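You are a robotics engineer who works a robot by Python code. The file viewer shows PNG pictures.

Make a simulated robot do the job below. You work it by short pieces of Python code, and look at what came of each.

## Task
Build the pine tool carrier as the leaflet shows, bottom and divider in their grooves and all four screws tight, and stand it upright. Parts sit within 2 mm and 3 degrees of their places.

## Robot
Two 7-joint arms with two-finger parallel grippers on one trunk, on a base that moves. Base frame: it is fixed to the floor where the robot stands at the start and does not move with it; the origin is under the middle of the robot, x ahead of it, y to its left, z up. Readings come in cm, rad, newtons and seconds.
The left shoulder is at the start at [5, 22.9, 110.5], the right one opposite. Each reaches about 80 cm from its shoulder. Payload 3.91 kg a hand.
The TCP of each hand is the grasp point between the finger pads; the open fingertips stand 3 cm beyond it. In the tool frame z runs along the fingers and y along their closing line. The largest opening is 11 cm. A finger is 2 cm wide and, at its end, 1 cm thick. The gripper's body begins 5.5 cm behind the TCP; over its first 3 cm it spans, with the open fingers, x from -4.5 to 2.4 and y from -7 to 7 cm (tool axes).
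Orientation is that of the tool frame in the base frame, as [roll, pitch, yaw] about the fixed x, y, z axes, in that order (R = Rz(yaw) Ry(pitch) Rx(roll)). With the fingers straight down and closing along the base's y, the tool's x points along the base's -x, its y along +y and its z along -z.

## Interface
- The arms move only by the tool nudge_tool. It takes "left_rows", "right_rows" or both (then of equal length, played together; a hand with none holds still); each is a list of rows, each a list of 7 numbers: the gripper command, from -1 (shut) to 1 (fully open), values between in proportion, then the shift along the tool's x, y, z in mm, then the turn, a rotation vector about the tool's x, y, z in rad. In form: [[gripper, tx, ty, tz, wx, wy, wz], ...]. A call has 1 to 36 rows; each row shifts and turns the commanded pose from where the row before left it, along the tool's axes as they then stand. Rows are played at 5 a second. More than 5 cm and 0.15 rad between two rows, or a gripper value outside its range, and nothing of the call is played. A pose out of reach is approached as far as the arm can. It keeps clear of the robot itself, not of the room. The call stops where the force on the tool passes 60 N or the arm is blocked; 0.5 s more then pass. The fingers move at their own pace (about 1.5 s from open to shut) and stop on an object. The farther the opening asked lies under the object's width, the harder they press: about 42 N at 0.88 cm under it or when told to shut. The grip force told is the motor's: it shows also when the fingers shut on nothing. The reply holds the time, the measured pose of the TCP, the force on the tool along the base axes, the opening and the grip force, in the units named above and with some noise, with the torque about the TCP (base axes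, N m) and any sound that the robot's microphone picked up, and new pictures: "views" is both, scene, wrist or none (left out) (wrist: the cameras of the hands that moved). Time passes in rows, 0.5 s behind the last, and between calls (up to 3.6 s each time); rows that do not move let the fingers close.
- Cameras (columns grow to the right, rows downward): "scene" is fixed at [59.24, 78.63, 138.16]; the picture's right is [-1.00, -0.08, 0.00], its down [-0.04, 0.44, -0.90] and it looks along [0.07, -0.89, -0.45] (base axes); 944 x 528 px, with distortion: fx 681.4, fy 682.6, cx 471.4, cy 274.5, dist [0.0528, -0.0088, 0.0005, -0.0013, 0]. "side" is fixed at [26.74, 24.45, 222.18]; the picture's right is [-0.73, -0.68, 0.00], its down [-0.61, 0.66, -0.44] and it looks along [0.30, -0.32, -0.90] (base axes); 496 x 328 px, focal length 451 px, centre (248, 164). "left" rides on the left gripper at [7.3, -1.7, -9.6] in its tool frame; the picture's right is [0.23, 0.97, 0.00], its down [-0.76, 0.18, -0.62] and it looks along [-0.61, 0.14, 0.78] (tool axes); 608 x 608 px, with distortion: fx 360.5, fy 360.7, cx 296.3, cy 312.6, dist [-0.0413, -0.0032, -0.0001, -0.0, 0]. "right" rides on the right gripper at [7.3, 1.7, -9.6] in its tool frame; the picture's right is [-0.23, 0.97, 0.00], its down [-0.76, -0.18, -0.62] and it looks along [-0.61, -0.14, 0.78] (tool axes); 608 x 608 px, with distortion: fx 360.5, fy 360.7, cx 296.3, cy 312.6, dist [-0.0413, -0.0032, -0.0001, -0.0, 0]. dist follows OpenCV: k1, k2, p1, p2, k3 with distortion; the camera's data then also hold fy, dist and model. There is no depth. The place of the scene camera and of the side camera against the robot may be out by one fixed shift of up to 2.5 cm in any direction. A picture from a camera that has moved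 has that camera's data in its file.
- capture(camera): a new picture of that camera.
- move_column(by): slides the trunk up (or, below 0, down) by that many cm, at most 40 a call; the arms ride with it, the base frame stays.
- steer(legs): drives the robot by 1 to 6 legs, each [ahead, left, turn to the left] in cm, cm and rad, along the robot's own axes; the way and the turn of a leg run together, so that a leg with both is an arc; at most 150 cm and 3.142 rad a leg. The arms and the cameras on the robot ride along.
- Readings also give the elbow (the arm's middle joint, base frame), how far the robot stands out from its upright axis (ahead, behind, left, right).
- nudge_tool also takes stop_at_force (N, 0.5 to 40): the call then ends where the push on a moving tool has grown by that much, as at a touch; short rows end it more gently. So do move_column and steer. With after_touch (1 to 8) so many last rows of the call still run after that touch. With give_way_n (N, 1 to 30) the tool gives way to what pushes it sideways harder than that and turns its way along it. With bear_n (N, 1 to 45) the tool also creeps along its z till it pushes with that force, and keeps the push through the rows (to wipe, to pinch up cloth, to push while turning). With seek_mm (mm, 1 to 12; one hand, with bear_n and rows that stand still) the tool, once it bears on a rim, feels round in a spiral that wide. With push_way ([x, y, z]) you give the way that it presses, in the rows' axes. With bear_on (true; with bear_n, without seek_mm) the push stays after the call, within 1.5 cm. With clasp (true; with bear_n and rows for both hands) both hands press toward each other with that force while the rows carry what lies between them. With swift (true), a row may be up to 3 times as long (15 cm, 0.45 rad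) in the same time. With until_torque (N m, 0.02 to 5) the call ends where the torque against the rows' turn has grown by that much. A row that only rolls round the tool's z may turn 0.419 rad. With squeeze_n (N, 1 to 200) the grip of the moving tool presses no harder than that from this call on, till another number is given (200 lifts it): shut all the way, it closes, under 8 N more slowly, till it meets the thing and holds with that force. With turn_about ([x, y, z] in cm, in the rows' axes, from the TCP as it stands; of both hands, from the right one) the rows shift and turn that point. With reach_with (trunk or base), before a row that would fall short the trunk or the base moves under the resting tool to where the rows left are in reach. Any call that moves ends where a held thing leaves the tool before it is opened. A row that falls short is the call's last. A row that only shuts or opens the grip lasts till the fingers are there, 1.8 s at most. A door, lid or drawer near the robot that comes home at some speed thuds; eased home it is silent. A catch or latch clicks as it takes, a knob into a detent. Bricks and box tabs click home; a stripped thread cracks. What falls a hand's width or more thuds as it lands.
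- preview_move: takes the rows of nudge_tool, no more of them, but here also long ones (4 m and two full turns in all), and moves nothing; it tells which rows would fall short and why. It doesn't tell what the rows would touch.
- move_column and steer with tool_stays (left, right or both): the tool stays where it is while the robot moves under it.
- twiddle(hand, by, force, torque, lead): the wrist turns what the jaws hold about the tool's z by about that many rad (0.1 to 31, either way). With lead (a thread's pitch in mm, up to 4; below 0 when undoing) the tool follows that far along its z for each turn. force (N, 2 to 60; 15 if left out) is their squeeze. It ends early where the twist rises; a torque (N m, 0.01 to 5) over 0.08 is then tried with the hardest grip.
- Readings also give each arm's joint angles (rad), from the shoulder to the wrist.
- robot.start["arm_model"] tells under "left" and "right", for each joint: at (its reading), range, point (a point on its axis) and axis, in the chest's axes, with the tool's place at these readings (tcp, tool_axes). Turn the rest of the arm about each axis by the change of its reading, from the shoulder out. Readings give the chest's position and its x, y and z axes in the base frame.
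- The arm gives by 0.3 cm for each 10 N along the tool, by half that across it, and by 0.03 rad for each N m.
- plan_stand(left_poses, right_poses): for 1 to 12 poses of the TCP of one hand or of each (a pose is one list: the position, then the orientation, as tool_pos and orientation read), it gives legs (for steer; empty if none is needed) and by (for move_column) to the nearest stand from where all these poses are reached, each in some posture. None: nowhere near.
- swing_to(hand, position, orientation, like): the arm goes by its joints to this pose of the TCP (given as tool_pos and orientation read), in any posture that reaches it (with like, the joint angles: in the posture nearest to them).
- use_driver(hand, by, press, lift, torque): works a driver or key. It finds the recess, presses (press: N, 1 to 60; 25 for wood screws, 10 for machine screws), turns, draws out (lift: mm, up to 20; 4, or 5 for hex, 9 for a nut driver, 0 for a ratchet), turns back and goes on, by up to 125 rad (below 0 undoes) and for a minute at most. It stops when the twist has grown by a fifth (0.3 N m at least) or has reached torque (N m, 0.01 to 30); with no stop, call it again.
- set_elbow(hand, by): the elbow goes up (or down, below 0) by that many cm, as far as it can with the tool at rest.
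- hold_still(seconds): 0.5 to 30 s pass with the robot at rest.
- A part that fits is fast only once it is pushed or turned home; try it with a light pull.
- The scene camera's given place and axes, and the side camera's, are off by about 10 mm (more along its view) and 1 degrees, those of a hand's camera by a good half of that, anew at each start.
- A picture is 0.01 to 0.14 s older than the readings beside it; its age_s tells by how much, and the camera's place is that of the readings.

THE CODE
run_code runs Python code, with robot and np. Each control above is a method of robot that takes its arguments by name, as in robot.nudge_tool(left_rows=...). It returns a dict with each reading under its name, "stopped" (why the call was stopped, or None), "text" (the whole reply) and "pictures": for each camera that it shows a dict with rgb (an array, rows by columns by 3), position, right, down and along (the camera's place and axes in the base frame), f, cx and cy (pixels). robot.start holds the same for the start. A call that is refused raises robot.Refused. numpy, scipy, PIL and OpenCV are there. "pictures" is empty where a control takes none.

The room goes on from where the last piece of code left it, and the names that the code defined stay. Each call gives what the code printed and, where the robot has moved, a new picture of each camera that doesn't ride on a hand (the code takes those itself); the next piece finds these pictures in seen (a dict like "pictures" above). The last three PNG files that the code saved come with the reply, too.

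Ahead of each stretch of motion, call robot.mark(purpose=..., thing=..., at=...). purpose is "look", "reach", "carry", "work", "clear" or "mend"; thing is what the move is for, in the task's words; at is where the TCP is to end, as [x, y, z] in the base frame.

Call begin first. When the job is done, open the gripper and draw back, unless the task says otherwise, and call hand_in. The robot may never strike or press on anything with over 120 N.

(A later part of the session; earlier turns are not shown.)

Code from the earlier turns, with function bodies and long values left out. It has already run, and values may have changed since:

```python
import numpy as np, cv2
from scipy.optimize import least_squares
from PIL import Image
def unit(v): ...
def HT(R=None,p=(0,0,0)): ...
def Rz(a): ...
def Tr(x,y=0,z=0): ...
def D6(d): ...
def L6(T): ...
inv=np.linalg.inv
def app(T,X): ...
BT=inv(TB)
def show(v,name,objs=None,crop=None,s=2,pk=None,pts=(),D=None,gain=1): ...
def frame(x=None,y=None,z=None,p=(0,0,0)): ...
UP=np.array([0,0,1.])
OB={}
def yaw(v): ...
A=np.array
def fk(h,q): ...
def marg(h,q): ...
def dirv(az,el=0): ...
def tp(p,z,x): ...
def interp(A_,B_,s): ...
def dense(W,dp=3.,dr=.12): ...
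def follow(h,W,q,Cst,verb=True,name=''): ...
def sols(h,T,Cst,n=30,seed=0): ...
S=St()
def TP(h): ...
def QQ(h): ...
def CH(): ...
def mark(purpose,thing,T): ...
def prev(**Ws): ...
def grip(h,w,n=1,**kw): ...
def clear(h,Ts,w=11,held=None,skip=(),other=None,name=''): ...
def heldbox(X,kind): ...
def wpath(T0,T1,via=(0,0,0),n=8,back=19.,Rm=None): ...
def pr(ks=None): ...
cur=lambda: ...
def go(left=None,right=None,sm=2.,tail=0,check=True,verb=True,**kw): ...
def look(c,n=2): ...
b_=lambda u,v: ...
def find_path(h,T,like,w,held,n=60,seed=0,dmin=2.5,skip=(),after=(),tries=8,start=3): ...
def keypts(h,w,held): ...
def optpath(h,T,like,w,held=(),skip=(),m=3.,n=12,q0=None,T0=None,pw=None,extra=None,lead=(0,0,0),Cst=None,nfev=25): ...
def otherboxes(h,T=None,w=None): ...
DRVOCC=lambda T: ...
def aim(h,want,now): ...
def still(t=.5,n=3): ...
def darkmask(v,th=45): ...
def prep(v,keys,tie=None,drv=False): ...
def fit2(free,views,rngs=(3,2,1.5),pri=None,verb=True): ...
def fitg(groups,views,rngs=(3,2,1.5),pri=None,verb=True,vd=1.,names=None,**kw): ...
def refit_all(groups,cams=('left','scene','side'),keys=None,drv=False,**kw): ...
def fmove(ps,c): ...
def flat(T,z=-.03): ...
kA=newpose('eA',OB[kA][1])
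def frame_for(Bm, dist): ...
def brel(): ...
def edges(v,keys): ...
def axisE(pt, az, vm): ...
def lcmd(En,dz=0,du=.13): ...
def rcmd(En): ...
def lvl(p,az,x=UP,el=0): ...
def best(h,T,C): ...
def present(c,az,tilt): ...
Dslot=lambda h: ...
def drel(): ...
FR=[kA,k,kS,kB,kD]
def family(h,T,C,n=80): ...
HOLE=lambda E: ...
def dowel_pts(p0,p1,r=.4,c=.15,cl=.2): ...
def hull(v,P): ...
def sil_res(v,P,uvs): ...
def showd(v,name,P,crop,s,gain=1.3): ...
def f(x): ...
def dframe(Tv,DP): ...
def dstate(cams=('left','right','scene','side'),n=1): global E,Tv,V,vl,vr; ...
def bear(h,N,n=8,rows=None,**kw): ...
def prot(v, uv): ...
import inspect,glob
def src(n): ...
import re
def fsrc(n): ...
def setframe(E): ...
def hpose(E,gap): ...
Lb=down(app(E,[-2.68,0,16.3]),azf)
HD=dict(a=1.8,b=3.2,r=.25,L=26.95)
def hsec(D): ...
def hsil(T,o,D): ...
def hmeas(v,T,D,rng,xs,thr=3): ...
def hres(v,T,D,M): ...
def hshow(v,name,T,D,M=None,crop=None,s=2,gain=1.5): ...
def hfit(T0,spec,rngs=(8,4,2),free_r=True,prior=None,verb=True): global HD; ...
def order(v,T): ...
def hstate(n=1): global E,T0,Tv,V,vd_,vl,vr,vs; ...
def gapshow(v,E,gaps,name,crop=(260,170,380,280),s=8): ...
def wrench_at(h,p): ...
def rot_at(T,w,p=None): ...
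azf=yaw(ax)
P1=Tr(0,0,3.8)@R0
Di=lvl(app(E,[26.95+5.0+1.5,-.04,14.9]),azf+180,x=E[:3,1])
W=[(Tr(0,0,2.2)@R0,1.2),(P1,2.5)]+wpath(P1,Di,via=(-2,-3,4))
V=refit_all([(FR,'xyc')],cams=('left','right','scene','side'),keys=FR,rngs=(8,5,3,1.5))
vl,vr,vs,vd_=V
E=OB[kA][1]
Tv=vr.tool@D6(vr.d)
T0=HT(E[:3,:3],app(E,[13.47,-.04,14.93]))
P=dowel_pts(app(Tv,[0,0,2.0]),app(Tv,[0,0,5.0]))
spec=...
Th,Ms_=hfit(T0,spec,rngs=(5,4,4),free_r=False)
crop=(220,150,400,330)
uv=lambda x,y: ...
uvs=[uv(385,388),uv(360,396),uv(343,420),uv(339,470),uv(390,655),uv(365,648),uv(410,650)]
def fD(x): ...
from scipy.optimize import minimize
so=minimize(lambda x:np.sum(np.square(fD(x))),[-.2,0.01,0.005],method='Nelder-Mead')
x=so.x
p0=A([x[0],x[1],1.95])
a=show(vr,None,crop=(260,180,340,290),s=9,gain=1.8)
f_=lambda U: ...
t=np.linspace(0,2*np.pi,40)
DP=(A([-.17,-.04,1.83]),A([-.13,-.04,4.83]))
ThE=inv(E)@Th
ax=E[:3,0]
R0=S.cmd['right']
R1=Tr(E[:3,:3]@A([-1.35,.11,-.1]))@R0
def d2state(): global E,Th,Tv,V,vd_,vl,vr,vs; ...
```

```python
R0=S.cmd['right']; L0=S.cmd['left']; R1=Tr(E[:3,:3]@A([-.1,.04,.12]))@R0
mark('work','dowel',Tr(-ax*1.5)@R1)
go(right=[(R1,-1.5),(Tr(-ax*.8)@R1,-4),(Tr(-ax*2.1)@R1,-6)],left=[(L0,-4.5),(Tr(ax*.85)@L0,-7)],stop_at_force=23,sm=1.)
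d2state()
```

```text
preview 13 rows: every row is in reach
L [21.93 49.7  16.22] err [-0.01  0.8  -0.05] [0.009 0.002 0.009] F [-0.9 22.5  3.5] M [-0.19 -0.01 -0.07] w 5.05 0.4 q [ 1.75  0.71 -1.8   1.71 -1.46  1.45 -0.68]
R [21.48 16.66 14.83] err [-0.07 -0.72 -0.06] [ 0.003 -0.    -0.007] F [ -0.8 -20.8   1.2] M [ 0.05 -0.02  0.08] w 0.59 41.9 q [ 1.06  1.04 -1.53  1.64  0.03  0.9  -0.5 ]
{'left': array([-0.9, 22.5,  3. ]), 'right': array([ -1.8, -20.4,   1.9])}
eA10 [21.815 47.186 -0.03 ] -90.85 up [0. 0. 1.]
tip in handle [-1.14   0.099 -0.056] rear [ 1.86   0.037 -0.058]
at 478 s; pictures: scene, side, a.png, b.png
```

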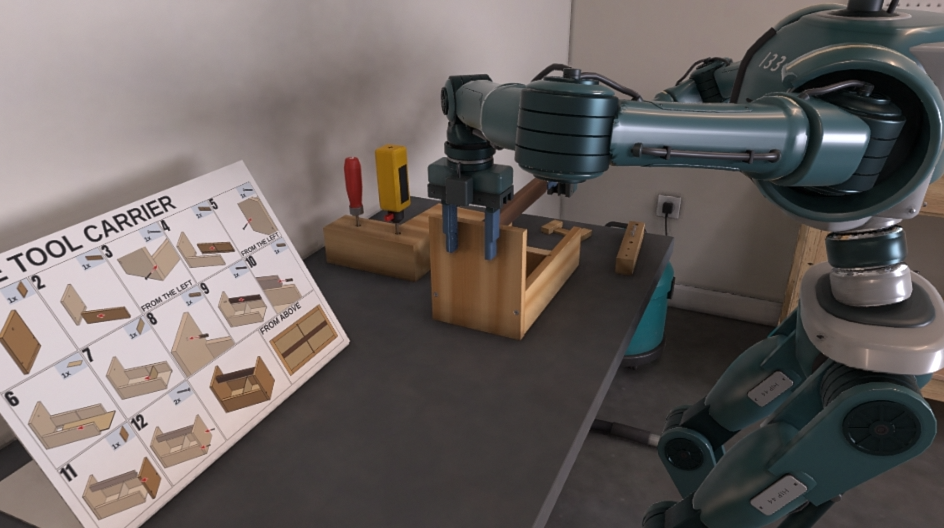

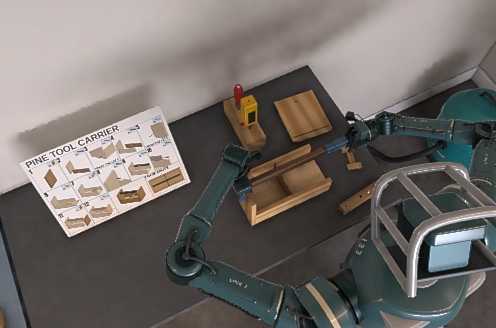

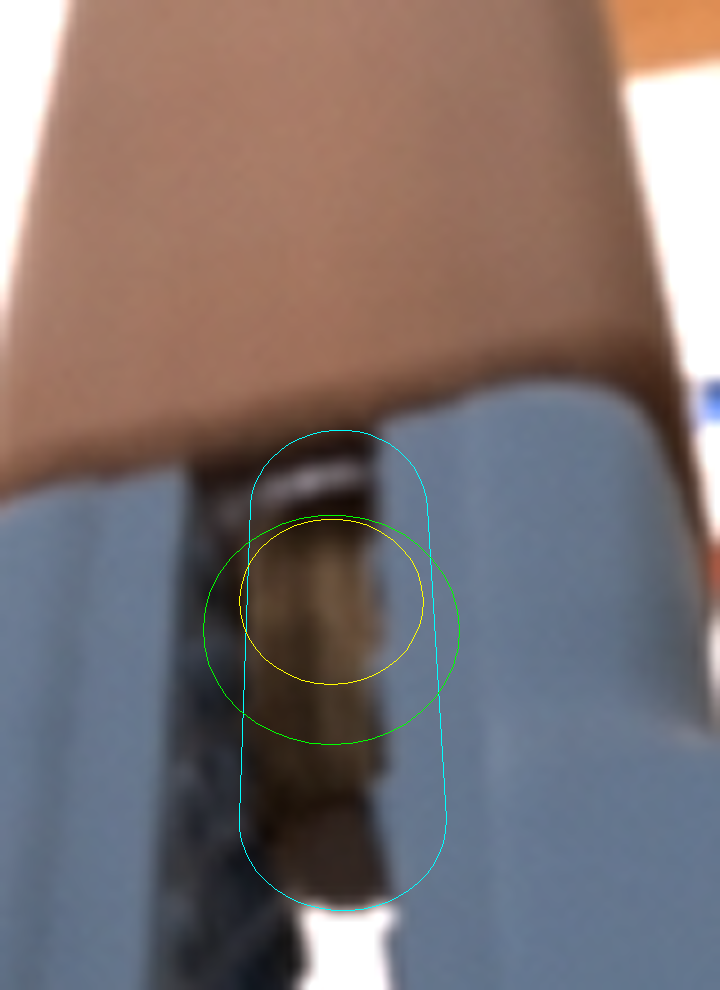

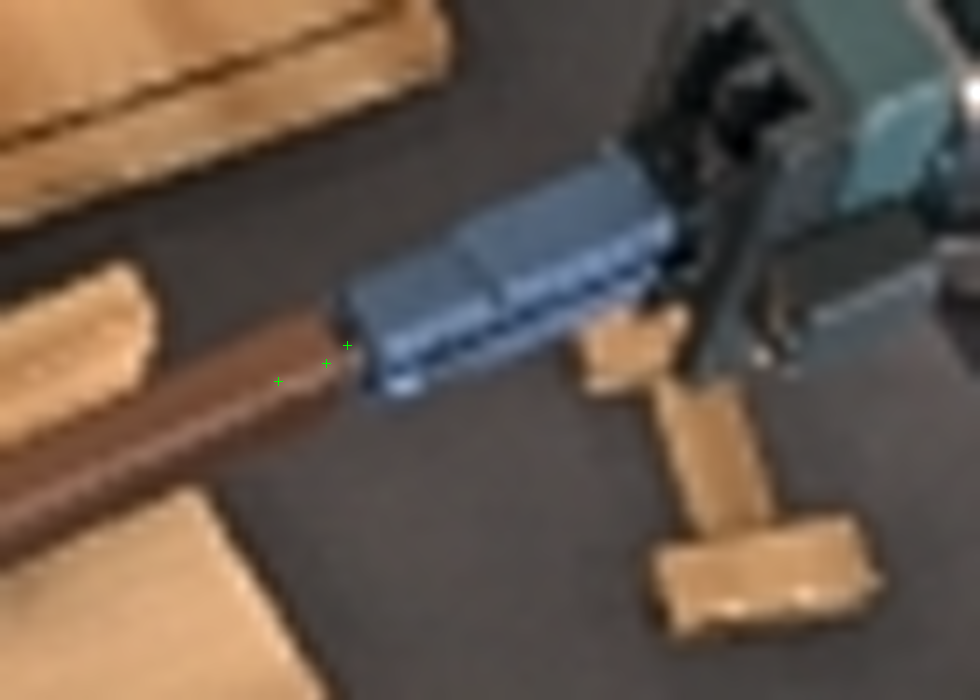

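```python
R0=S.cmd['right']; L0=S.cmd['left']; Ru=Tr(ax*.65)@R0
mark('clear','dowel',Tr(ax*2.2)@R0)
go(right=[(Ru,-3)],left=[(Tr(-ax*.75)@L0,-3)],sm=1.,verb=False)
Rb=Tr(ax*1.55+UP*.3)@Ru
go(right=[(Ru,-2,1.6),(Rb,-3,1.6)],sm=1.)
grip('right',0.)
d2state(); show(vr,'a.png',crop=(220,150,400,330),s=5,gain=1.5)
```

```text
preview 4 rows: every row is in reach
preview 6 rows: every row is in reach
R [21.46 15.18 14.98] err [-0.05 -0.   -0.21] [ 0.006 -0.001  0.001] F [-0.3  0.4 -0.7] M [-0.05 -0.02  0.  ] w 1.61 0.0 q [ 1.06  1.07 -1.53  1.63  0.02  0.94 -0.49]
STOP: None {'left_mean force': [0.48, 1.1, 0.16], 'right_mean force': [-0.12, -0.22, 0.24]}
R [21.46 15.18 14.98] err [-0.05 -0.   -0.21] [ 0.006 -0.001  0.001] F [-0.7  0.1  0.2] M [-0.03  0.01 -0.02] w 0.02 31.3 q [ 1.06  1.07 -1.53  1.63  0.02  0.94 -0.49]
{'left': array([-0. ,  1.2,  0.2]), 'right': array([ 0.1, -0.1,  0.2])}
eA10 [21.808 47.119 -0.03 ] -90.85 up [0. 0. 1.]
tip in handle [ 0.215 -0.012  0.204] rear [ 3.215 -0.052  0.195]
at 482 s; pictures: scene, side, b.png, a.png
```

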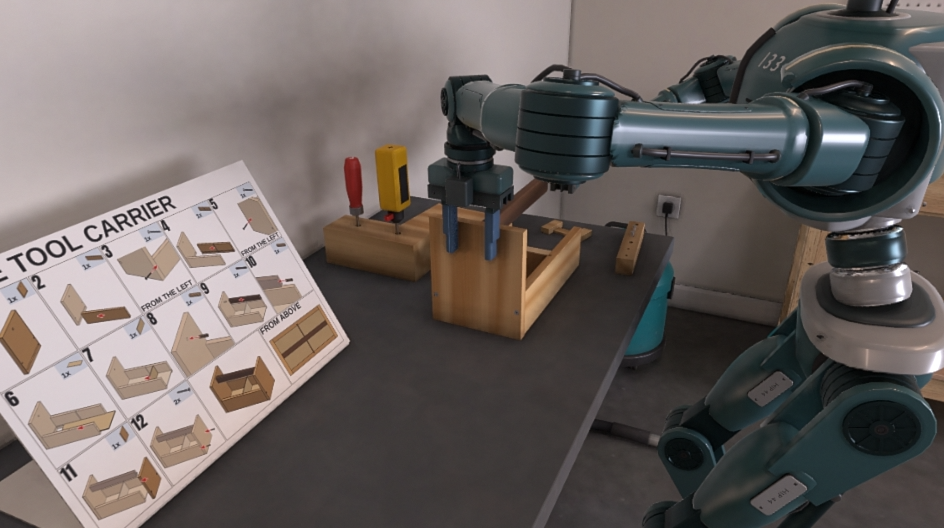

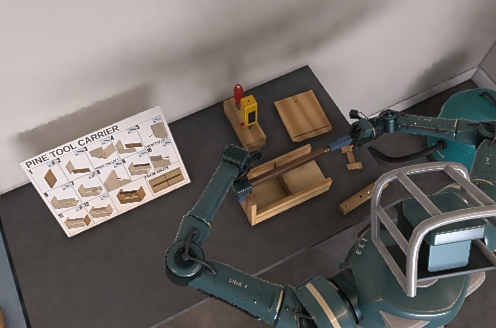

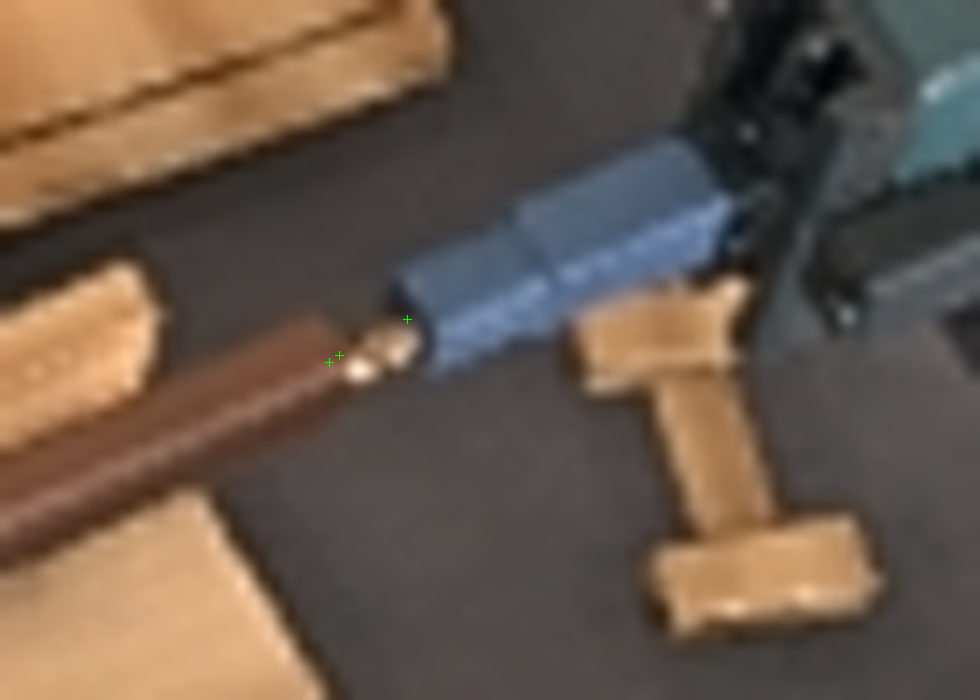

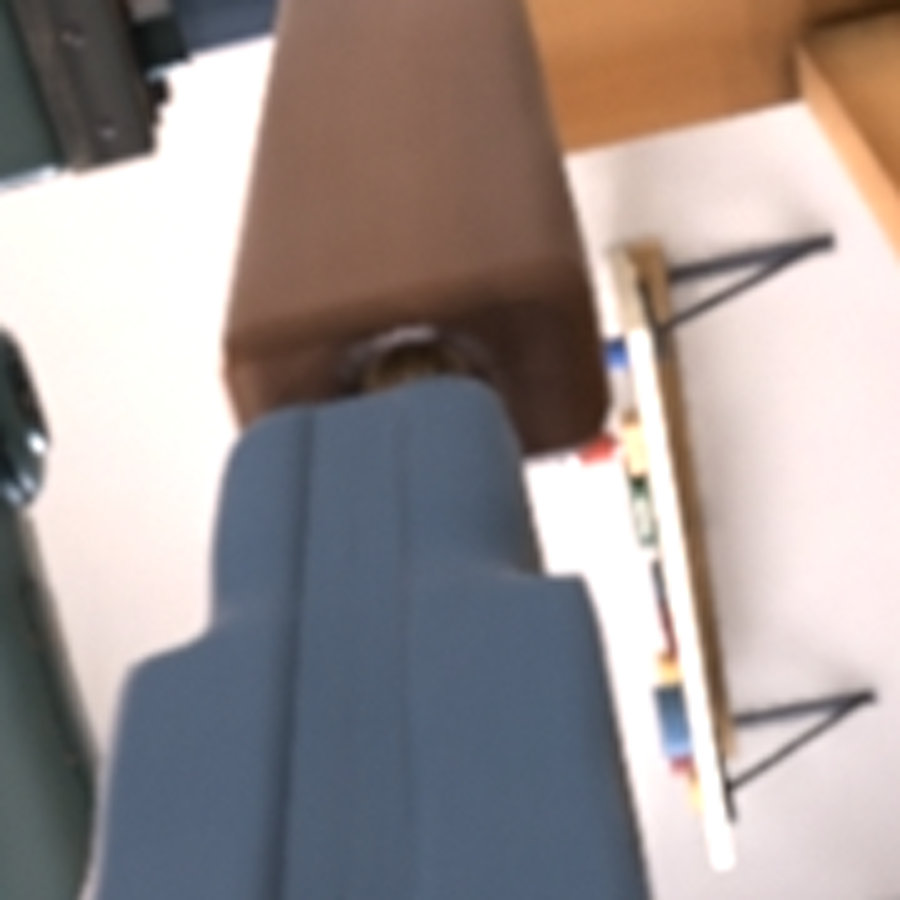

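```python
R0=S.cmd['right']; L0=S.cmd['left']
mark('work','dowel',Tr(-ax*1.05)@R0)
go(right=[(Tr(-ax*.3)@R0,-1.5),(Tr(-ax*2.8)@R0,-10)],left=[(L0,-1.5),(Tr(ax*1.95+UP*.1)@L0,-10)],sm=1.,tail=2)
V=refit_all([(FR,'xyzabc')],cams=('left','right','scene','side'),keys=FR,rngs=(8,5,3,1.5)); vl,vr,vs,vd_=V; E=OB[kA][1]; Tv=vr.tool@D6(vr.d)
print('fingertip in E',np.round(app(inv(E)@Tv,[0,0,3]),2),np.round(app(inv(E)@TP('right'),[0,0,3]),2))
show(vd_,'b.png',crop=(300,125,370,175),s=14,gain=1.5)
```

```text
preview 13 rows: every row is in reach
STOP: None {'left_mean force': [14.5, 44.4, 3.3], 'right_mean force': [-16.34, -39.65, 1.78]}
L [21.93 49.58 16.09] err [ 0.01  1.88 -0.28] [0.014 0.002 0.016] F [-0.9 47.3  3. ] M [-0.44 -0.04 -0.2 ] w 5.06 0.1 q [ 1.74  0.71 -1.79  1.71 -1.46  1.46 -0.67]
R [21.67 16.07 15.1 ] err [ 0.11 -1.91 -0.09] [-0.004 -0.001 -0.02 ] F [ -1.4 -43.    1.1] M [-0.02  0.1   0.08] w 0.02 31.3 q [ 1.05  1.06 -1.52  1.64  0.02  0.89 -0.49]
fit [('left', 514, 0.3), ('right', 294, 0.17), ('scene', 158, 0.18), ('side', 89, 0.19)]
eA10 [21.847 47.128  0.041] -90.48 up [-0.002 -0.001  1.   ]
   sd xyzabc [0.019 0.034 0.025 0.001 0.001 0.001]
fingertip in E [28.06  0.24 15.13] [28.04  0.15 15.1 ]
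at 485 s; pictures: scene, side, b.png
```

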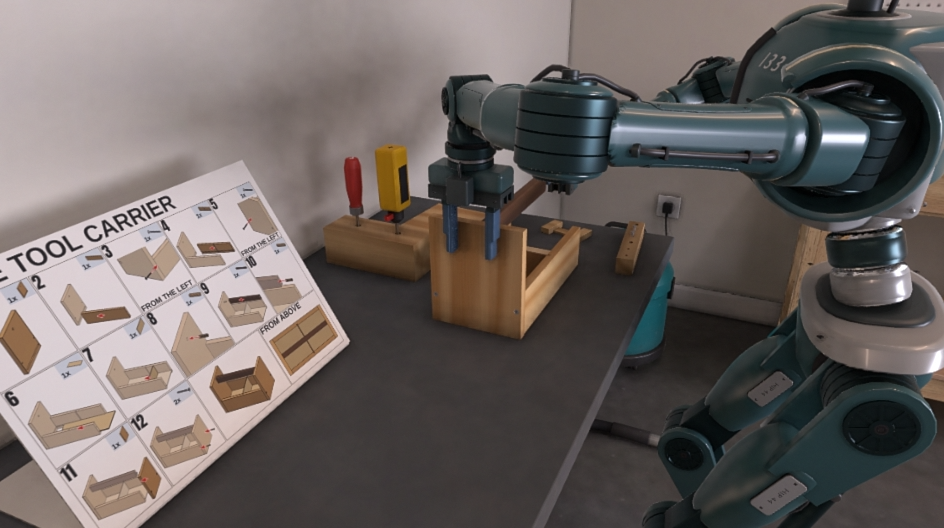

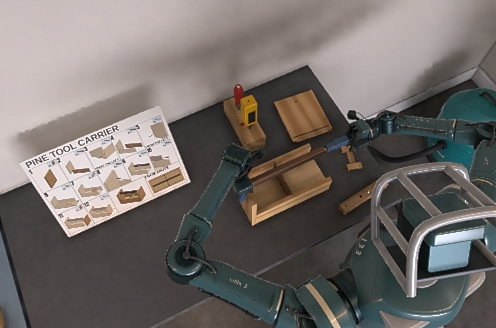

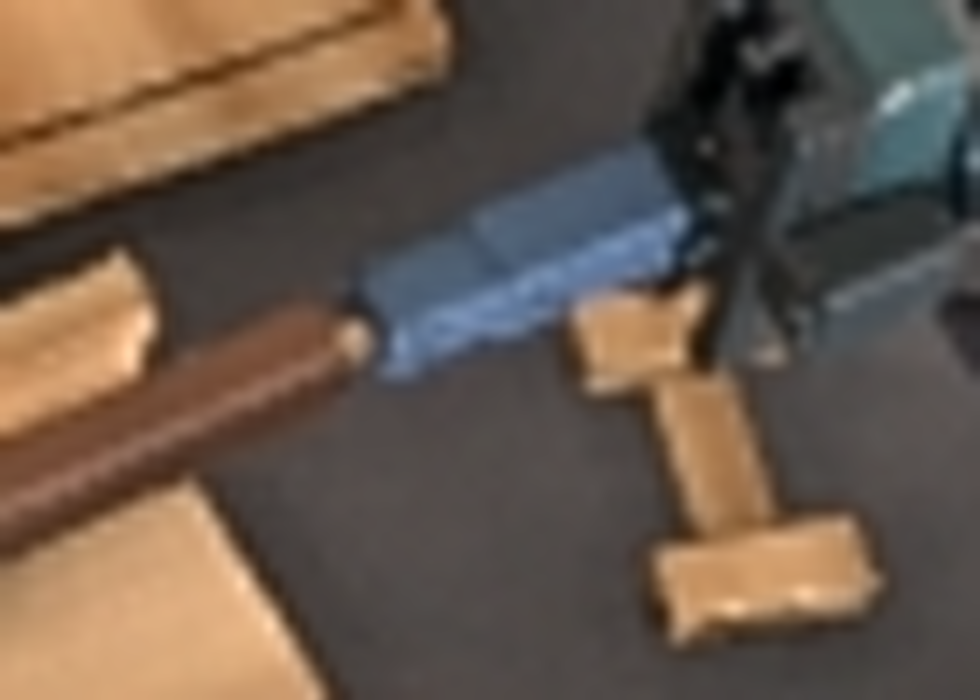

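```python
R0=S.cmd['right']; L0=S.cmd['left']
go(right=[(Tr(-ax*.52)@R0,-4)],left=[(Tr(ax*.3)@L0,-4)],sm=1.,tail=2)
V=refit_all([(FR,'xyzabc')],cams=('left','right','scene','side'),keys=FR,rngs=(8,5,3,1.5)); vl,vr,vs,vd_=V; E=OB[kA][1]; Tv=vr.tool@D6(vr.d)
print('fingertip in E',np.round(app(inv(E)@Tv,[0,0,3]),2),np.round(app(inv(E)@TP('right'),[0,0,3]),2))
show(vr,'b.png',cur(),s=1.5)
```

```text
preview 5 rows: every row is in reach
STOP: None {'left_mean force': [17.32, 47.86, 3.96], 'right_mean force': [-18.94, -44.98, 2.75]}
L [22.02 49.44 16.2 ] err [ 0.11  2.05 -0.17] [0.013 0.003 0.018] F [-1.3 50.1  3.4] M [-0.48  0.02 -0.19] w 5.06 0.6 q [ 1.74  0.7  -1.79  1.7  -1.46  1.46 -0.66]
R [21.9  16.17 14.99] err [ 0.33 -2.33 -0.2 ] [-0.004 -0.003 -0.022] F [ -2.1 -49.1   3. ] M [-0.    0.09  0.1 ] w 0.02 31.3 q [ 1.05  1.05 -1.52  1.64  0.02  0.89 -0.48]
fit [('left', 504, 0.26), ('right', 303, 0.16), ('scene', 157, 0.16), ('side', 92, 0.18)]
eA10 [21.92  47.023  0.027] -90.46 up [-0.003  0.     1.   ]
   sd xyzabc [0.019 0.034 0.025 0.001 0.001 0.001]
fingertip in E [27.82  0.33 15.12] [27.81  0.31 15.03]
at 487 s; pictures: scene, side, b.png
```

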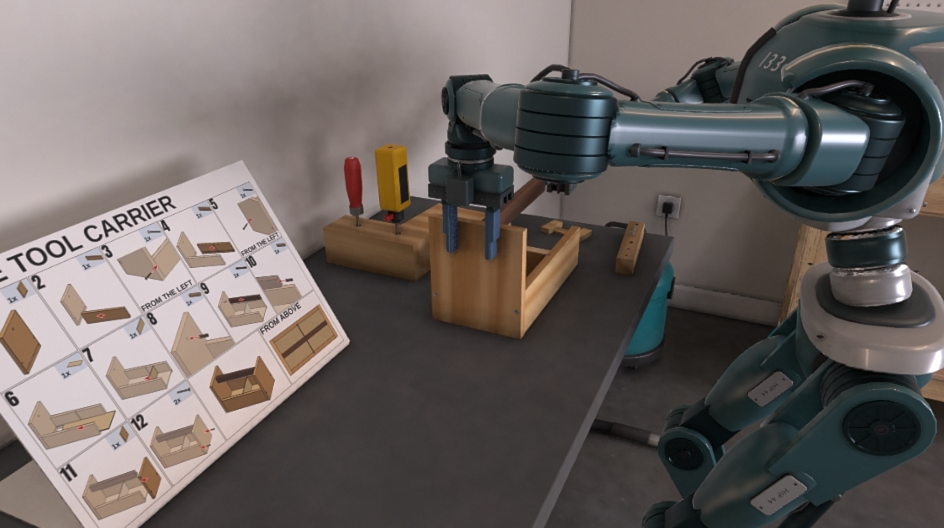

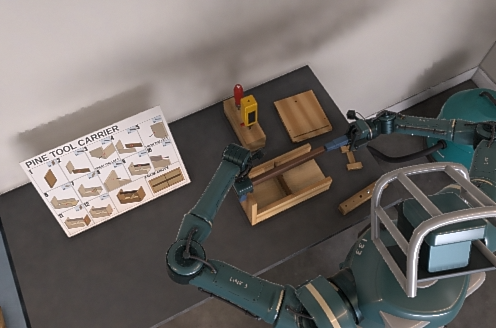

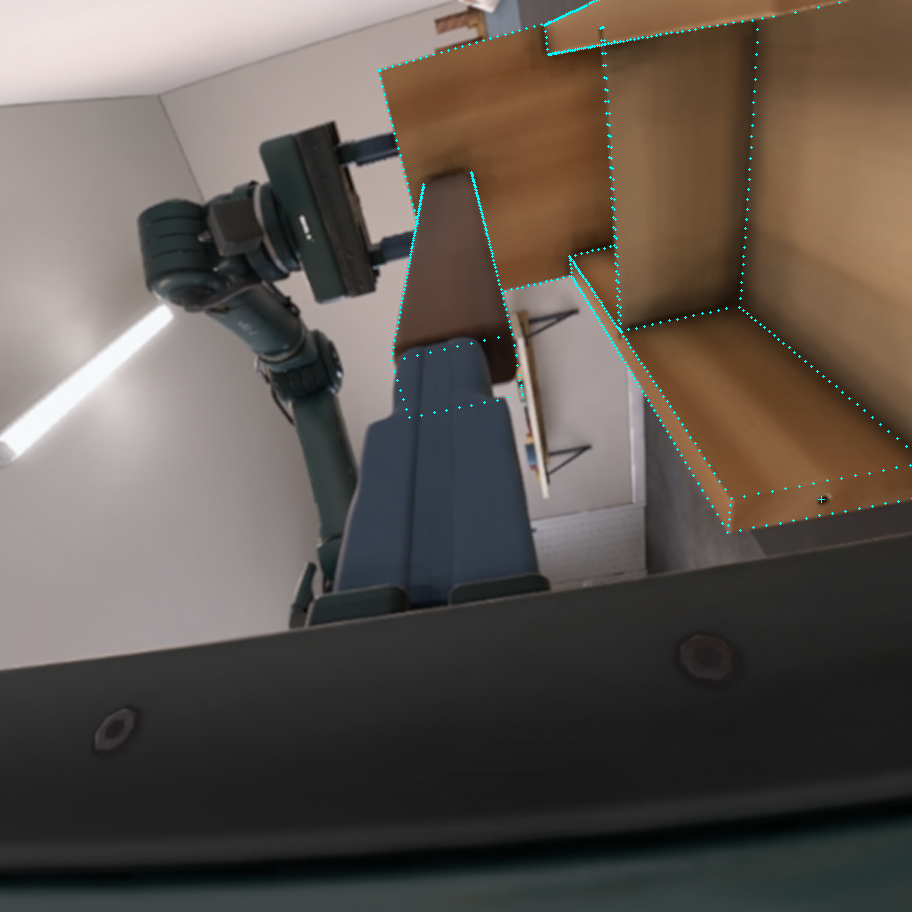

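```python
E=flat(E); setframe(E); ax=E[:3,0]; OB['han']=('handle',E@ThE)
V=refit_all([(['eB'],'xyc')],cams=('scene','side'),rngs=(3,2,1.5)); B0=OB['eB'][1]; print(B0.round(3))
F,P,Ax=fk('right',QQ('right')); print(np.round(app(CH(),P),1)); print('upper',np.linalg.norm(P[3]-P[1]),'fore',np.linalg.norm(P[5]-P[3]),'hand',np.linalg.norm(F[:3,3]-P[5]))
print(CH().round(2))
for c in [(-7.52,0),(7.52,0),(-7.52,17.55),(7.52,17.55)]: print(c,np.round(app(B0,[0,c[0],c[1]]),2))
show(V[1],'a.png',cur(),crop=(250,50,420,200),s=6); show(V[0],'b.png',cur(),crop=(320,170,700,300),s=3)
```

```text
fit [('scene', 8, 0.12), ('side', 19, 0.06)]
eB [33.729 14.802  1.496] -6.2 up [1. 0. 0.]
   sd xyc [0.083 0.173 0.015]
[[ 0.    -0.108  0.994 33.729]
 [ 0.    -0.994 -0.108 14.802]
 [ 1.     0.     0.     1.496]
 [ 0.     0.     0.     1.   ]]
[[-18.4  11.9  34.9]
 [-17.9   5.4  34.9]
 [-13.3  -2.3  32.6]
 [ -1.2 -19.4  26.5]
 [  6.7 -15.2  22.5]
 [ 21.2  -2.9  15.1]
 [ 21.4   2.6  15. ]]
upper 31.060428081993756 fore 30.06914871839238 hand 19.000003035805374
[[  1.    -0.07  -0.   -24.48]
 [  0.07   1.     0.    27.94]
 [  0.    -0.     1.    34.89]
 [  0.     0.     0.     1.  ]]
(-7.52, 0) [34.54 22.28  1.5 ]
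(7.52, 0) [32.92  7.33  1.5 ]
(-7.52, 17.55) [51.99 20.38  1.5 ]
(7.52, 17.55) [50.36  5.43  1.5 ]
at 487 s; pictures: a.png, b.png
```

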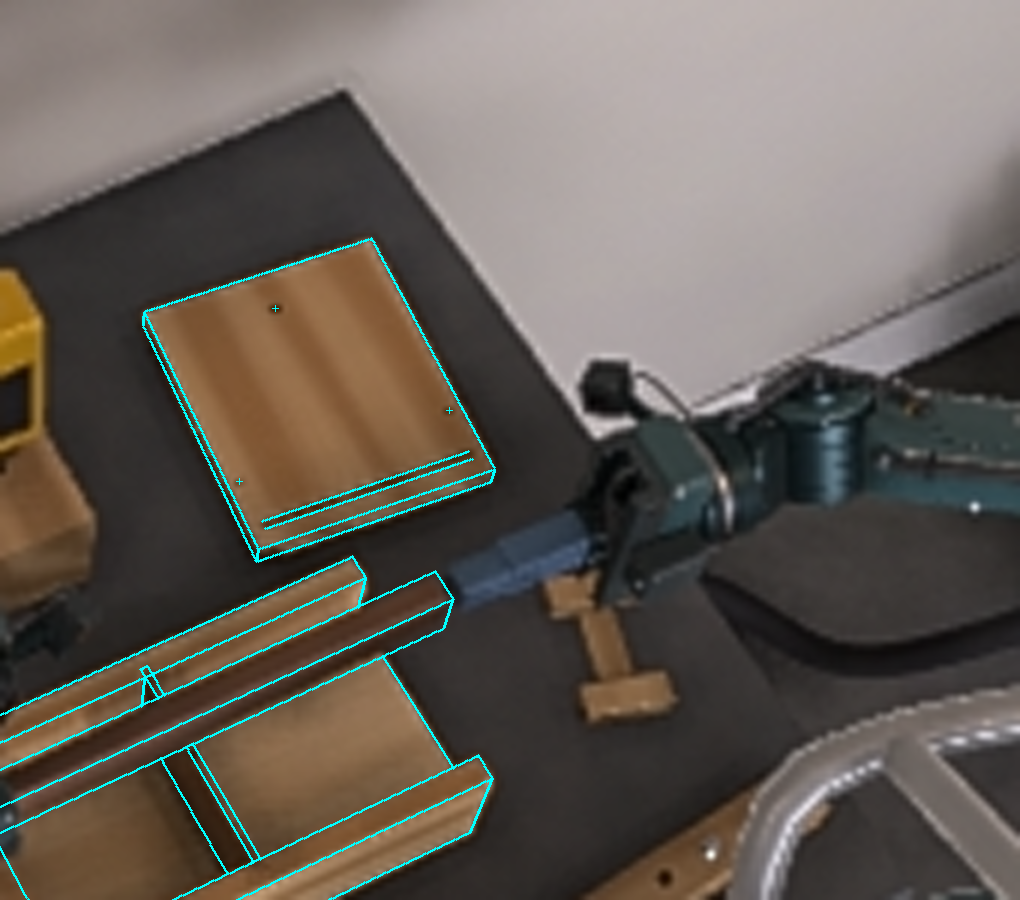

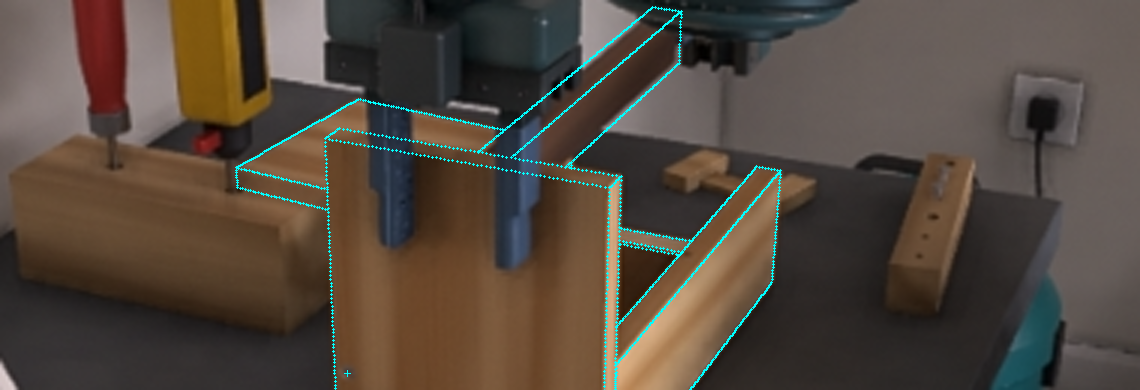

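```python
seenst=[]
for t in S.log:
    if not t: continue
    m=re.search(r'chest position: (\[.*?\])',t); m2=re.search(r'heading: (\[.*?\])',t); m3=re.search(r'stands out: (\[.*?\])',t)
    if m and m2:
        p=app(BT,eval(m.group(1))); hd=np.degrees(eval(m2.group(1))[2])+yaw(BT[:3,0]); q=np.r_[p,hd]
        if not seenst or np.abs(q-seenst[-1]).max()>2: seenst.append(q); print(np.round(q,1),m3.group(1) if m3 else '', re.search(r'clock: \S+',t).group(0))
print(robot.start['text'][-900:])
show(look('scene',2),'a.png',crop=(560,150,944,528),s=2.5,gain=2.2)
```

```text
[-34.1  59.9  28.5  -0.2] [45.3, 29.5, 29.5, 56.1] clock: 2.6
[-34.1  60.   34.9  -0.2] [45.3, 29.5, 29.5, 56.1] clock: 3.9
[-21.9  50.   34.6  12.5] [53.4, 29.5, 52.0, 54.4] clock: 76.9
[-41.9  59.8  34.6  -2.9] [59.6, 29.5, 47.6, 54.5] clock: 113.6
[-22.1  46.9  35.   11.7] [71.3, 29.5, 45.6, 39.3] clock: 309.8
[-24.3  28.1  34.7   3.9] [50.8, 29.5, 42.7, 52.4] clock: 365.2
clock: 0.0
left_tool_pos: [40.79, -8.16, 108.17]
left_orientation: [-3.141, -0.002, -3.141]
left_force: [-0.2, -0.5, 0.4]
left_wrist_torque: [0.02, -0.02, -0.02]
left_width: 11.03
left_gripper_force: 0.0
left_joint angles: [1.674, -0.084, -1.134, 1.339, 1.578, -2.011, 1.449]
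left_elbow: [35.48, 18.61, 114.55]
right_tool_pos: [28.83, -29.99, 116.75]
right_orientation: [-3.141, 0.0, 3.14]
right_force: [0.3, 0.6, 0.5]
right_wrist_torque: [0.0, 0.02, 0.0]
right_width: 11.0
right_gripper_force: 0.1
right_joint angles: [0.0, 2.126, 0.637, 2.035, -0.775, 1.787, -2.396]
right_elbow: [6.77, -48.95, 127.92]
trunk travel left (down, up): [-32.5, 17.8]
robot x, y, heading: [0.08, 0.03, 0.004]
stands out: [45.3, 29.5, 29.5, 56.0]
chest position: [0.01, -0.05, 110.51]
chest axes: [[1.0, 0.0, 0.0], [0.0, 1.0, 0.0], [0.0, 0.0, 1.0]]
at 487 s; pictures: a.png
```

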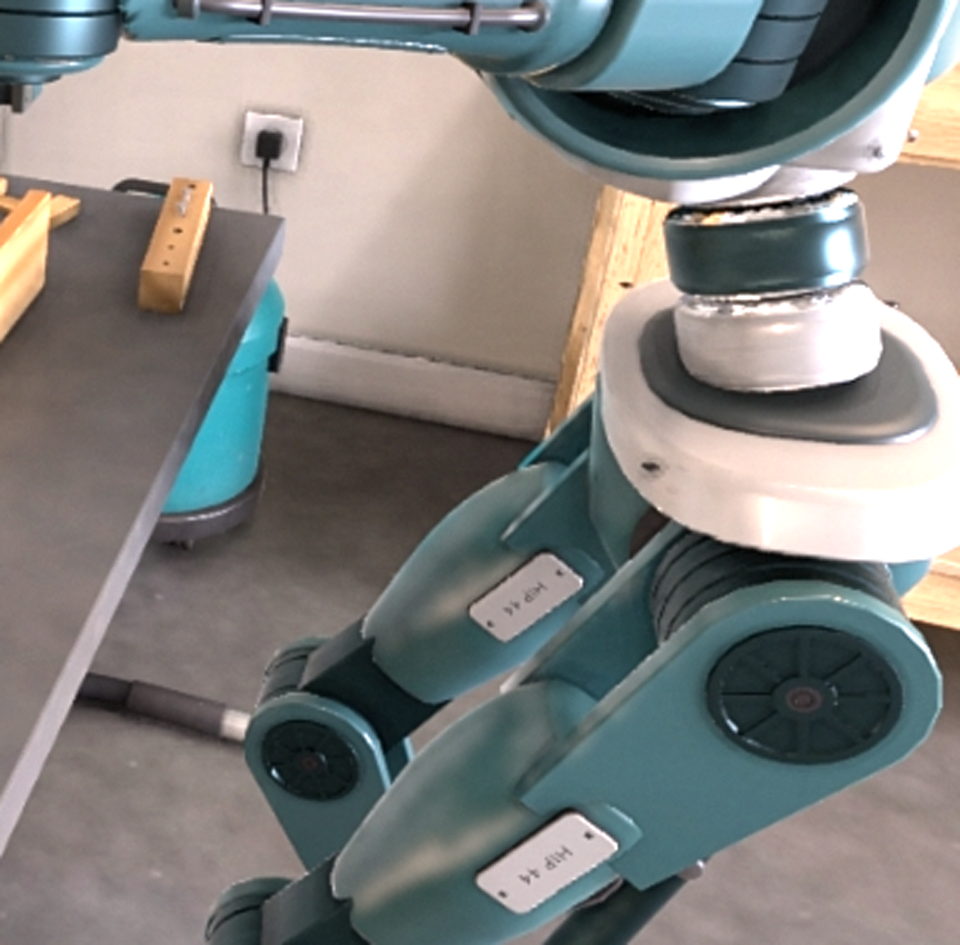

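```python
vs=look('scene',2); print(vs.T[:3,3])
pts=[A([u,v,h]) for u,v in((3,3),(8,8),(14,8),(3,30)) for h in np.arange(-82,-4,6)]
show(vs,'a.png',crop=(520,200,860,528),s=3,gain=2.2,pts=pts)
print([f for f in sorted(glob.glob('*.png'))][:80]); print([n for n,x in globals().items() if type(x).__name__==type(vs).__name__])
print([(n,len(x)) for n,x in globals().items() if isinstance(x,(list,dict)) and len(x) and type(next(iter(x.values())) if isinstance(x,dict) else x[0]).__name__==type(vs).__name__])
```

```text
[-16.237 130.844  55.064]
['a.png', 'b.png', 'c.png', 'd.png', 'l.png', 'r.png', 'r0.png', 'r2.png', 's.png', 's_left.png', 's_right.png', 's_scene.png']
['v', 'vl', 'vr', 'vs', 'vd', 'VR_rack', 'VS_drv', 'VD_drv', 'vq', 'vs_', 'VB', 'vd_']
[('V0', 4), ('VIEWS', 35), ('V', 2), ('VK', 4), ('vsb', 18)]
at 487 s; pictures: a.png
```

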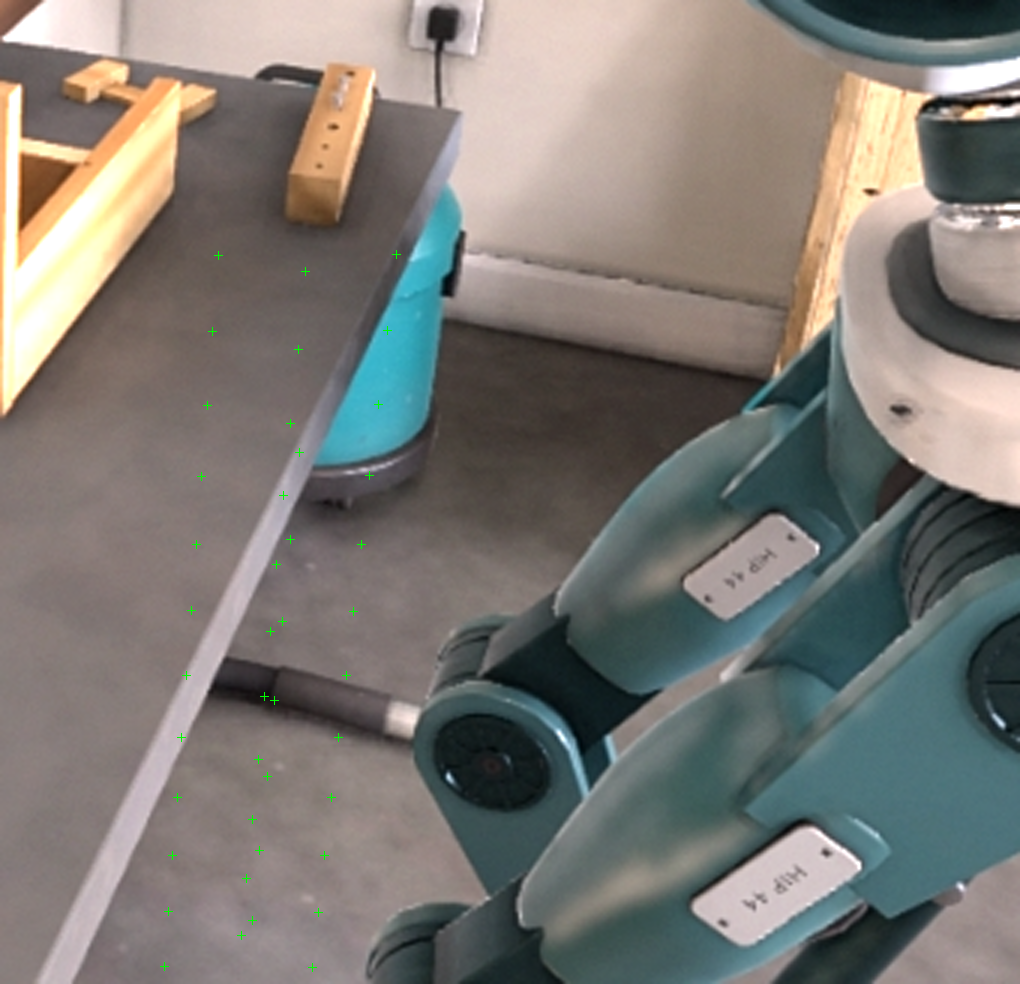

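```python
def bflat(cm,th):
    t=dirv(th); return frame(x=UP,z=t,p=A([cm[0],cm[1],1.5])-t*8.775)
def pinchX(a=11.3,over=3.1):   # tool in the board's frame: from the right edge (+y), closing across the board, camera to the top
    return tp([-.75,7.52-over+3,a],[0,-1,0],[0,0,1])
XP=pinchX()
Bfin=E@Tr(26.95,0,0)@HT(Rz(180))
c0=CH()
for dz in (0,-6,-10,-14):
    C=Tr(0,0,dz)@c0; out=[]
    for th,cm in((-20,(39,3.3)),(-30,(37.5,3.3)),(-40,(37,3.3))):
        T=bflat(cm,th)@XP; b=best('right',T,C); out.append((th,round(b[0],2),np.round(b[1],2) if b[1] is not None else None))
    b=best('right',Bfin@XP,C); bl=best('left',Lb,C)
    print(dz,out,'\n   final',round(b[0],2),np.round(b[1],2) if b[1] is not None else None,'left',round(bl[0],2))
print((Bfin@XP).round(2),(bflat((37.5,3.3),-30)@XP).round(2))
print(fsrc('sols'),fsrc('family'))
```

```text
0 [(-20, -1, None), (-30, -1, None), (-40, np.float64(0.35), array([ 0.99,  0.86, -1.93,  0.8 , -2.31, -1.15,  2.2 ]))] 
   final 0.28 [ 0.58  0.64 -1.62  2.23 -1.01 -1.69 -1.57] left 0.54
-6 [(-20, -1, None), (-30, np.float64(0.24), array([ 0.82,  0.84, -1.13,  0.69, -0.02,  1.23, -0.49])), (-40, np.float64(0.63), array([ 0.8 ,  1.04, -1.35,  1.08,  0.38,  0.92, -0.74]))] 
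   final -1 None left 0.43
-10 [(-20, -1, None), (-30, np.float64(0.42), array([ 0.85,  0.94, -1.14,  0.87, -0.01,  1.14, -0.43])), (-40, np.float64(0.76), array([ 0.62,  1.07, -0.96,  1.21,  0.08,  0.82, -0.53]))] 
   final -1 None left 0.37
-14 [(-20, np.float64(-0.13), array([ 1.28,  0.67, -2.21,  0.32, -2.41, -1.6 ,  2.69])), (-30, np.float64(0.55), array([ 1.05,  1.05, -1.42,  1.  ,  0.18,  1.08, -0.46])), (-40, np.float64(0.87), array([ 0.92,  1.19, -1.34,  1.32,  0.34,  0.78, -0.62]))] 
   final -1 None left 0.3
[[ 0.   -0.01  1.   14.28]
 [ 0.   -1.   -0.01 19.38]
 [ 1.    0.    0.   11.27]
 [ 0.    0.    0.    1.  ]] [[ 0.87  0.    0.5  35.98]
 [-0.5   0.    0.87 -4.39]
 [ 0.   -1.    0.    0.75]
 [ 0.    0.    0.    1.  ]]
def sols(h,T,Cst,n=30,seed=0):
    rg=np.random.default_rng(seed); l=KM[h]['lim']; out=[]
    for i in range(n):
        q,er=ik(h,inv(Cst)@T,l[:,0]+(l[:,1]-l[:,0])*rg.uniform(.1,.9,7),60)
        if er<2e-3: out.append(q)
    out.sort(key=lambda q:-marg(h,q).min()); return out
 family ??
at 487 s; pictures: none, as the robot has not moved
```

```python
for dz in(0,-7):
    C=Tr(0,0,dz)@c0; print('dz',dz)
    for q in sols('right',Bfin@XP,C,n=60)[:40:4]:
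        P=app(C,fk('right',q)[1]); print(np.round(q,2),'marg %.2f'%marg('right',q).min(),'elbow',np.round(P[3]),'wrist',np.round(P[5]))
def bpath(B0,B1,n=10,lift=3.,hump=3.,back=3.):
    """board poses from flat at the table's end to upright before the frame"""
    out=[]; c=A([-.75,0,8.8]); p0=app(B0,c)+UP*lift; p1=app(B1,c); 
    for s in np.linspace(0,1,n+1):
        R=interp(B0,B1,s)[:3,:3]; p=p0*(1-s)+p1*s+4*s*(1-s)*A([0,-back,hump]); out.append(HT(R,p-R@c))
    return out
Bs=bflat((37.5,3.3),-33); Bpre=Tr(ax*3.+UP*.5)@Bfin
BP=bpath(Bs,Bpre,hump=5.); C=Tr(0,0,-7)@c0
q0=best('right',Bs@XP,C)[1]; print(q0)
Q=follow('right',[Bs@XP]+[B@XP for B in BP]+[Bfin@XP],q0,C)
for q in Q[::3]: P=app(C,fk('right',q)[1]); print(np.round(q,2),'elbow',np.round(P[3]),'wrist',np.round(P[5]))
```

```text
dz 0
[ 0.57  0.64 -1.6   2.23  2.12  1.68  1.57] marg 0.29 elbow [ -3. -10.  13.] wrist [-5. 20. 11.]
[ 0.28  0.61 -1.31  2.23  2.01  1.47  1.46] marg 0.29 elbow [ -9. -10.  10.] wrist [-5. 20. 11.]
[-0.54 -0.1  -0.45  2.23  1.7   0.42  1.09] marg 0.29 elbow [-32.   8.   8.] wrist [-5. 20. 11.]
[-0.06  0.47 -0.96  2.23 -1.25 -1.16 -1.81] marg 0.29 elbow [-18.  -7.   7.] wrist [-5. 20. 11.]
[ 0.58  0.64 -1.61  2.23 -1.02 -1.69 -1.57] marg 0.29 elbow [ -3. -10.  13.] wrist [-5. 20. 11.]
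[ 0.39  0.63 -1.42  2.23 -1.09 -1.55 -1.65] marg 0.29 elbow [ -7. -10.  11.] wrist [-5. 20. 11.]
[-0.57 -0.15 -0.43  2.23  1.69  0.35  1.07] marg 0.25 elbow [-33.  10.   8.] wrist [-5. 20. 11.]
dz -7
[ 0.56  0.62 -1.44  2.41  2.2   1.69  1.33] marg 0.10 elbow [ -3. -10.   6.] wrist [-5. 20. 11.]
[-0.47 -0.12 -0.54  2.41  2.06  0.57  0.63] marg 0.10 elbow [-31.   9.  -0.] wrist [-5. 20. 11.]
[ 0.35  0.58 -1.25  2.41  2.13  1.54  1.23] marg 0.10 elbow [-7. -9.  3.] wrist [-5. 20. 11.]
[ 0.06  0.46 -0.98  2.41 -1.09 -1.29 -2.06] marg 0.10 elbow [-14.  -6.  -1.] wrist [-5. 20. 11.]
[ 0.58  0.62 -1.45  2.41 -0.94 -1.7  -1.8 ] marg 0.10 elbow [ -2. -10.   6.] wrist [-5. 20. 11.]
[ 0.4   0.59 -1.29  2.41 -1.   -1.58 -1.89] marg 0.10 elbow [-6. -9.  3.] wrist [-5. 20. 11.]
[ 0.777  0.92  -1.116  0.864  0.028  1.097 -0.508]
 right err 0.142 jump 0.54 marg [0.88 0.82 1.45 0.   1.76 0.78 0.91] q [ 0.    0.41 -0.93  2.41 -1.1  -1.23 -2.09] elbow [-16.  -5.  -1.]
[ 0.78  0.92 -1.11  0.86  0.03  1.1  -0.51] elbow [ -2. -17.  14.] wrist [ 25. -20.   1.]
[ 0.74  1.18 -1.06  1.33  0.04  0.76 -0.56] elbow [ -6. -22.  19.] wrist [ 22. -19.   8.]
[ 0.64  1.39 -0.97  1.73  0.11  0.39 -0.78] elbow [-11. -24.  23.] wrist [ 16. -15.  14.]
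[-0.04  1.49 -0.27  2.06  0.84  0.03 -1.68] elbow [-14. -25.  25.] wrist [ 11. -11.  17.]
[-0.25  1.12  0.1   2.33  0.53 -0.47 -1.82] elbow [-17. -23.  15.] wrist [ 6. -5. 19.]
[-0.15  0.92 -0.09  2.51  0.07 -0.81 -1.85] elbow [-17. -19.   9.] wrist [ 2.  2. 18.]
[-0.06  0.73 -0.49  2.51 -0.49 -1.07 -1.95] elbow [-16. -14.   4.] wrist [-0.  9. 14.]
[-0.04  0.52 -0.85  2.48 -1.04 -1.2  -2.07] elbow [-17.  -8.   0.] wrist [-5. 17. 12.]
at 487 s; pictures: none, as the robot has not moved
```

```python
BP=bpath(Bs,Bpre,lift=10.,hump=2.,back=2.)
Q=follow('right',[B@XP for B in BP]+[Bfin@XP],best('right',BP[0]@XP,c0)[1],c0)
for q in Q[::3]: P=app(c0,fk('right',q)[1]); print(np.round(q,2),'elbow',np.round(P[3]),'wrist',np.round(P[5]))
prev(right=[Tr(0,-6,0)@S.cmd['right']]+[B@XP for B in BP]+[Bfin@XP])
clear('right',dense([B@XP for B in BP]),w=1.5,held=heldbox(inv(XP),'end'),skip=('eB',))
clear('right',[Bfin@XP],w=1.5,skip=('eB',))
```

```text
right err 0.000 jump 0.17 marg [1.09 0.92 1.52 0.09 1.64 0.76 1.22] q [ 0.03  0.52 -1.05  2.23 -1.22 -1.25 -1.78] elbow [-15.  -8.   7.]
[ 0.59  0.89 -0.64  0.98 -0.37  1.07 -0.28] elbow [ -4. -17.  19.] wrist [ 25. -20.  11.]
[ 0.36  1.09 -0.54  1.44 -0.36  0.67 -0.39] elbow [ -9. -21.  21.] wrist [ 20. -17.  15.]
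[ 0.12  1.23 -0.41  1.79 -0.36  0.29 -0.54] elbow [-13. -23.  24.] wrist [ 15. -13.  18.]
[-0.07  1.31 -0.34  2.08 -0.44 -0.11 -0.68] elbow [-15. -24.  26.] wrist [10. -8. 19.]
[ 0.    1.3  -0.53  2.3  -0.48 -0.53 -0.93] elbow [-14. -24.  26.] wrist [ 5. -2. 19.]
[ 0.05  1.09 -0.72  2.41 -0.61 -0.9  -1.3 ] elbow [-14. -21.  19.] wrist [ 1.  5. 17.]
[ 0.04  0.81 -0.91  2.39 -0.94 -1.15 -1.6 ] elbow [-14. -16.  12.] wrist [-3. 12. 15.]
[ 0.02  0.58 -1.03  2.26 -1.2  -1.24 -1.76] elbow [-15. -10.   8.] wrist [-5. 18. 12.]
preview 24 rows: every row is in reach
clear right  [('held', 'table', 0.5, 20), ('held', 'bot', 2.4, 20), ('body', 'rack', 2.6, 20), ('held', 'sB', 3.0, 20), ('held', 'sA', 3.0, 20)]
clear right  [('body', 'rack', 2.1, 0), ('fing', 'sA', 2.7, 0), ('fing', 'han', 3.7, 0), ('body', 'sA', 5.4, 0), ('fing', 'rack', 5.7, 0)]
at 487 s; pictures: scene, side
```

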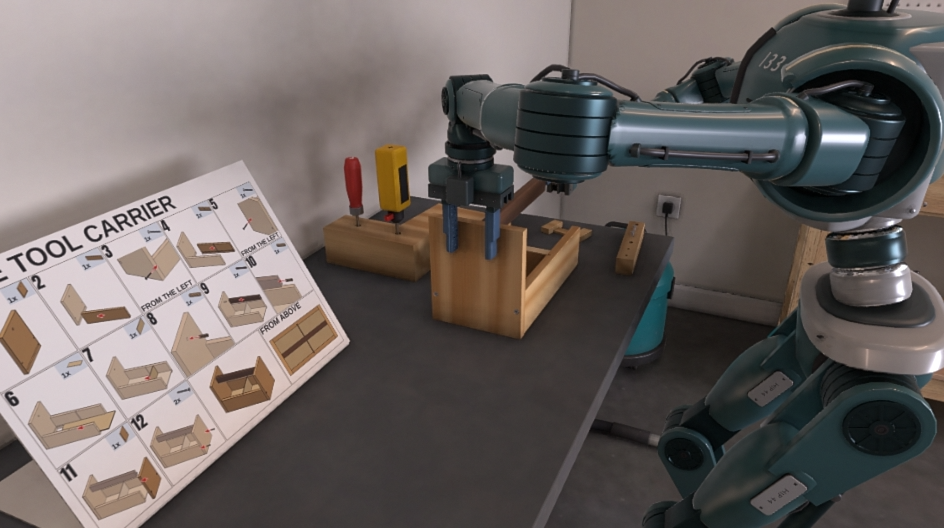

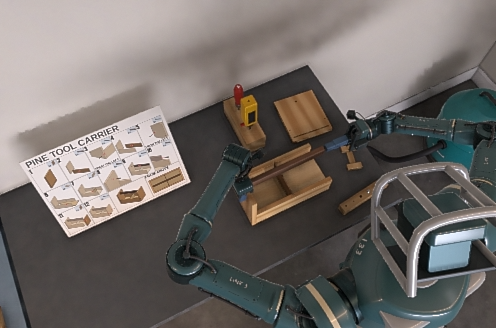

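```python
R0=S.cmd['right']; L0=S.cmd['left']; B0=OB['eB'][1]
Ru=Tr(ax*2.3)@R0; Rv=Tr(ax*2.0)@Ru
Rp=tp([0,0,0],dirv(40,-50),UP)[:3,:3]
CP=A([-1,1,1.6])   # contact in the tool
def pushpose(c): return HT(Rp,A([c[0],c[1],1.53])-Rp@CP)
cs=app(B0,[0,-7.52,8.775+4]); nrm=-B0[:3,1]; print(cs,nrm)
Ps=pushpose(cs+nrm*.9); print('lowest',app(Ps,[-1,1,3]))
Ph=Tr(0,0,4.5)@Ps
W=[(Rv,2.)]+wpath(Rv,Ph,via=(0,-5,3),n=8)
for T in W[1:]: print(np.round(app(T,[0,0,3]),1))
clear('right',dense([Rv]+W[1:]+[Ps]),w=0)
Q=follow('right',[R0,Rv]+W[1:]+[Ps,pushpose((44.7,7.8))],QQ('right'),CH())
```

```text
[47.241 20.899  1.496] [ 0.108  0.994 -0.   ]
lowest [48.028 22.372  0.458]
[23.7 17.2 14.1]
[26.3 17.3 12.8]
[29.2 17.6 11.4]
[32.5 18.1  9.9]
[36.1 18.9  8.6]
[39.9 20.   7.3]
[43.9 21.5  6.3]
[48.  23.6  5.6]
clear right  [('fing', 'table', 0.5, 18), ('fing', 'eB', 0.8, 18), ('fing', 'han', 2.8, 2), ('body', 'eB', 3.2, 18), ('fing', 'sB', 3.6, 7)]
 right err 0.000 jump 0.11 marg [1.53 0.67 0.8  0.71 1.41 1.04 2.53] q [ 1.25  0.65 -1.56  1.01 -1.41  0.62 -0.43] elbow [  8. -10.  27.]
at 487 s; pictures: none, as the robot has not moved
```

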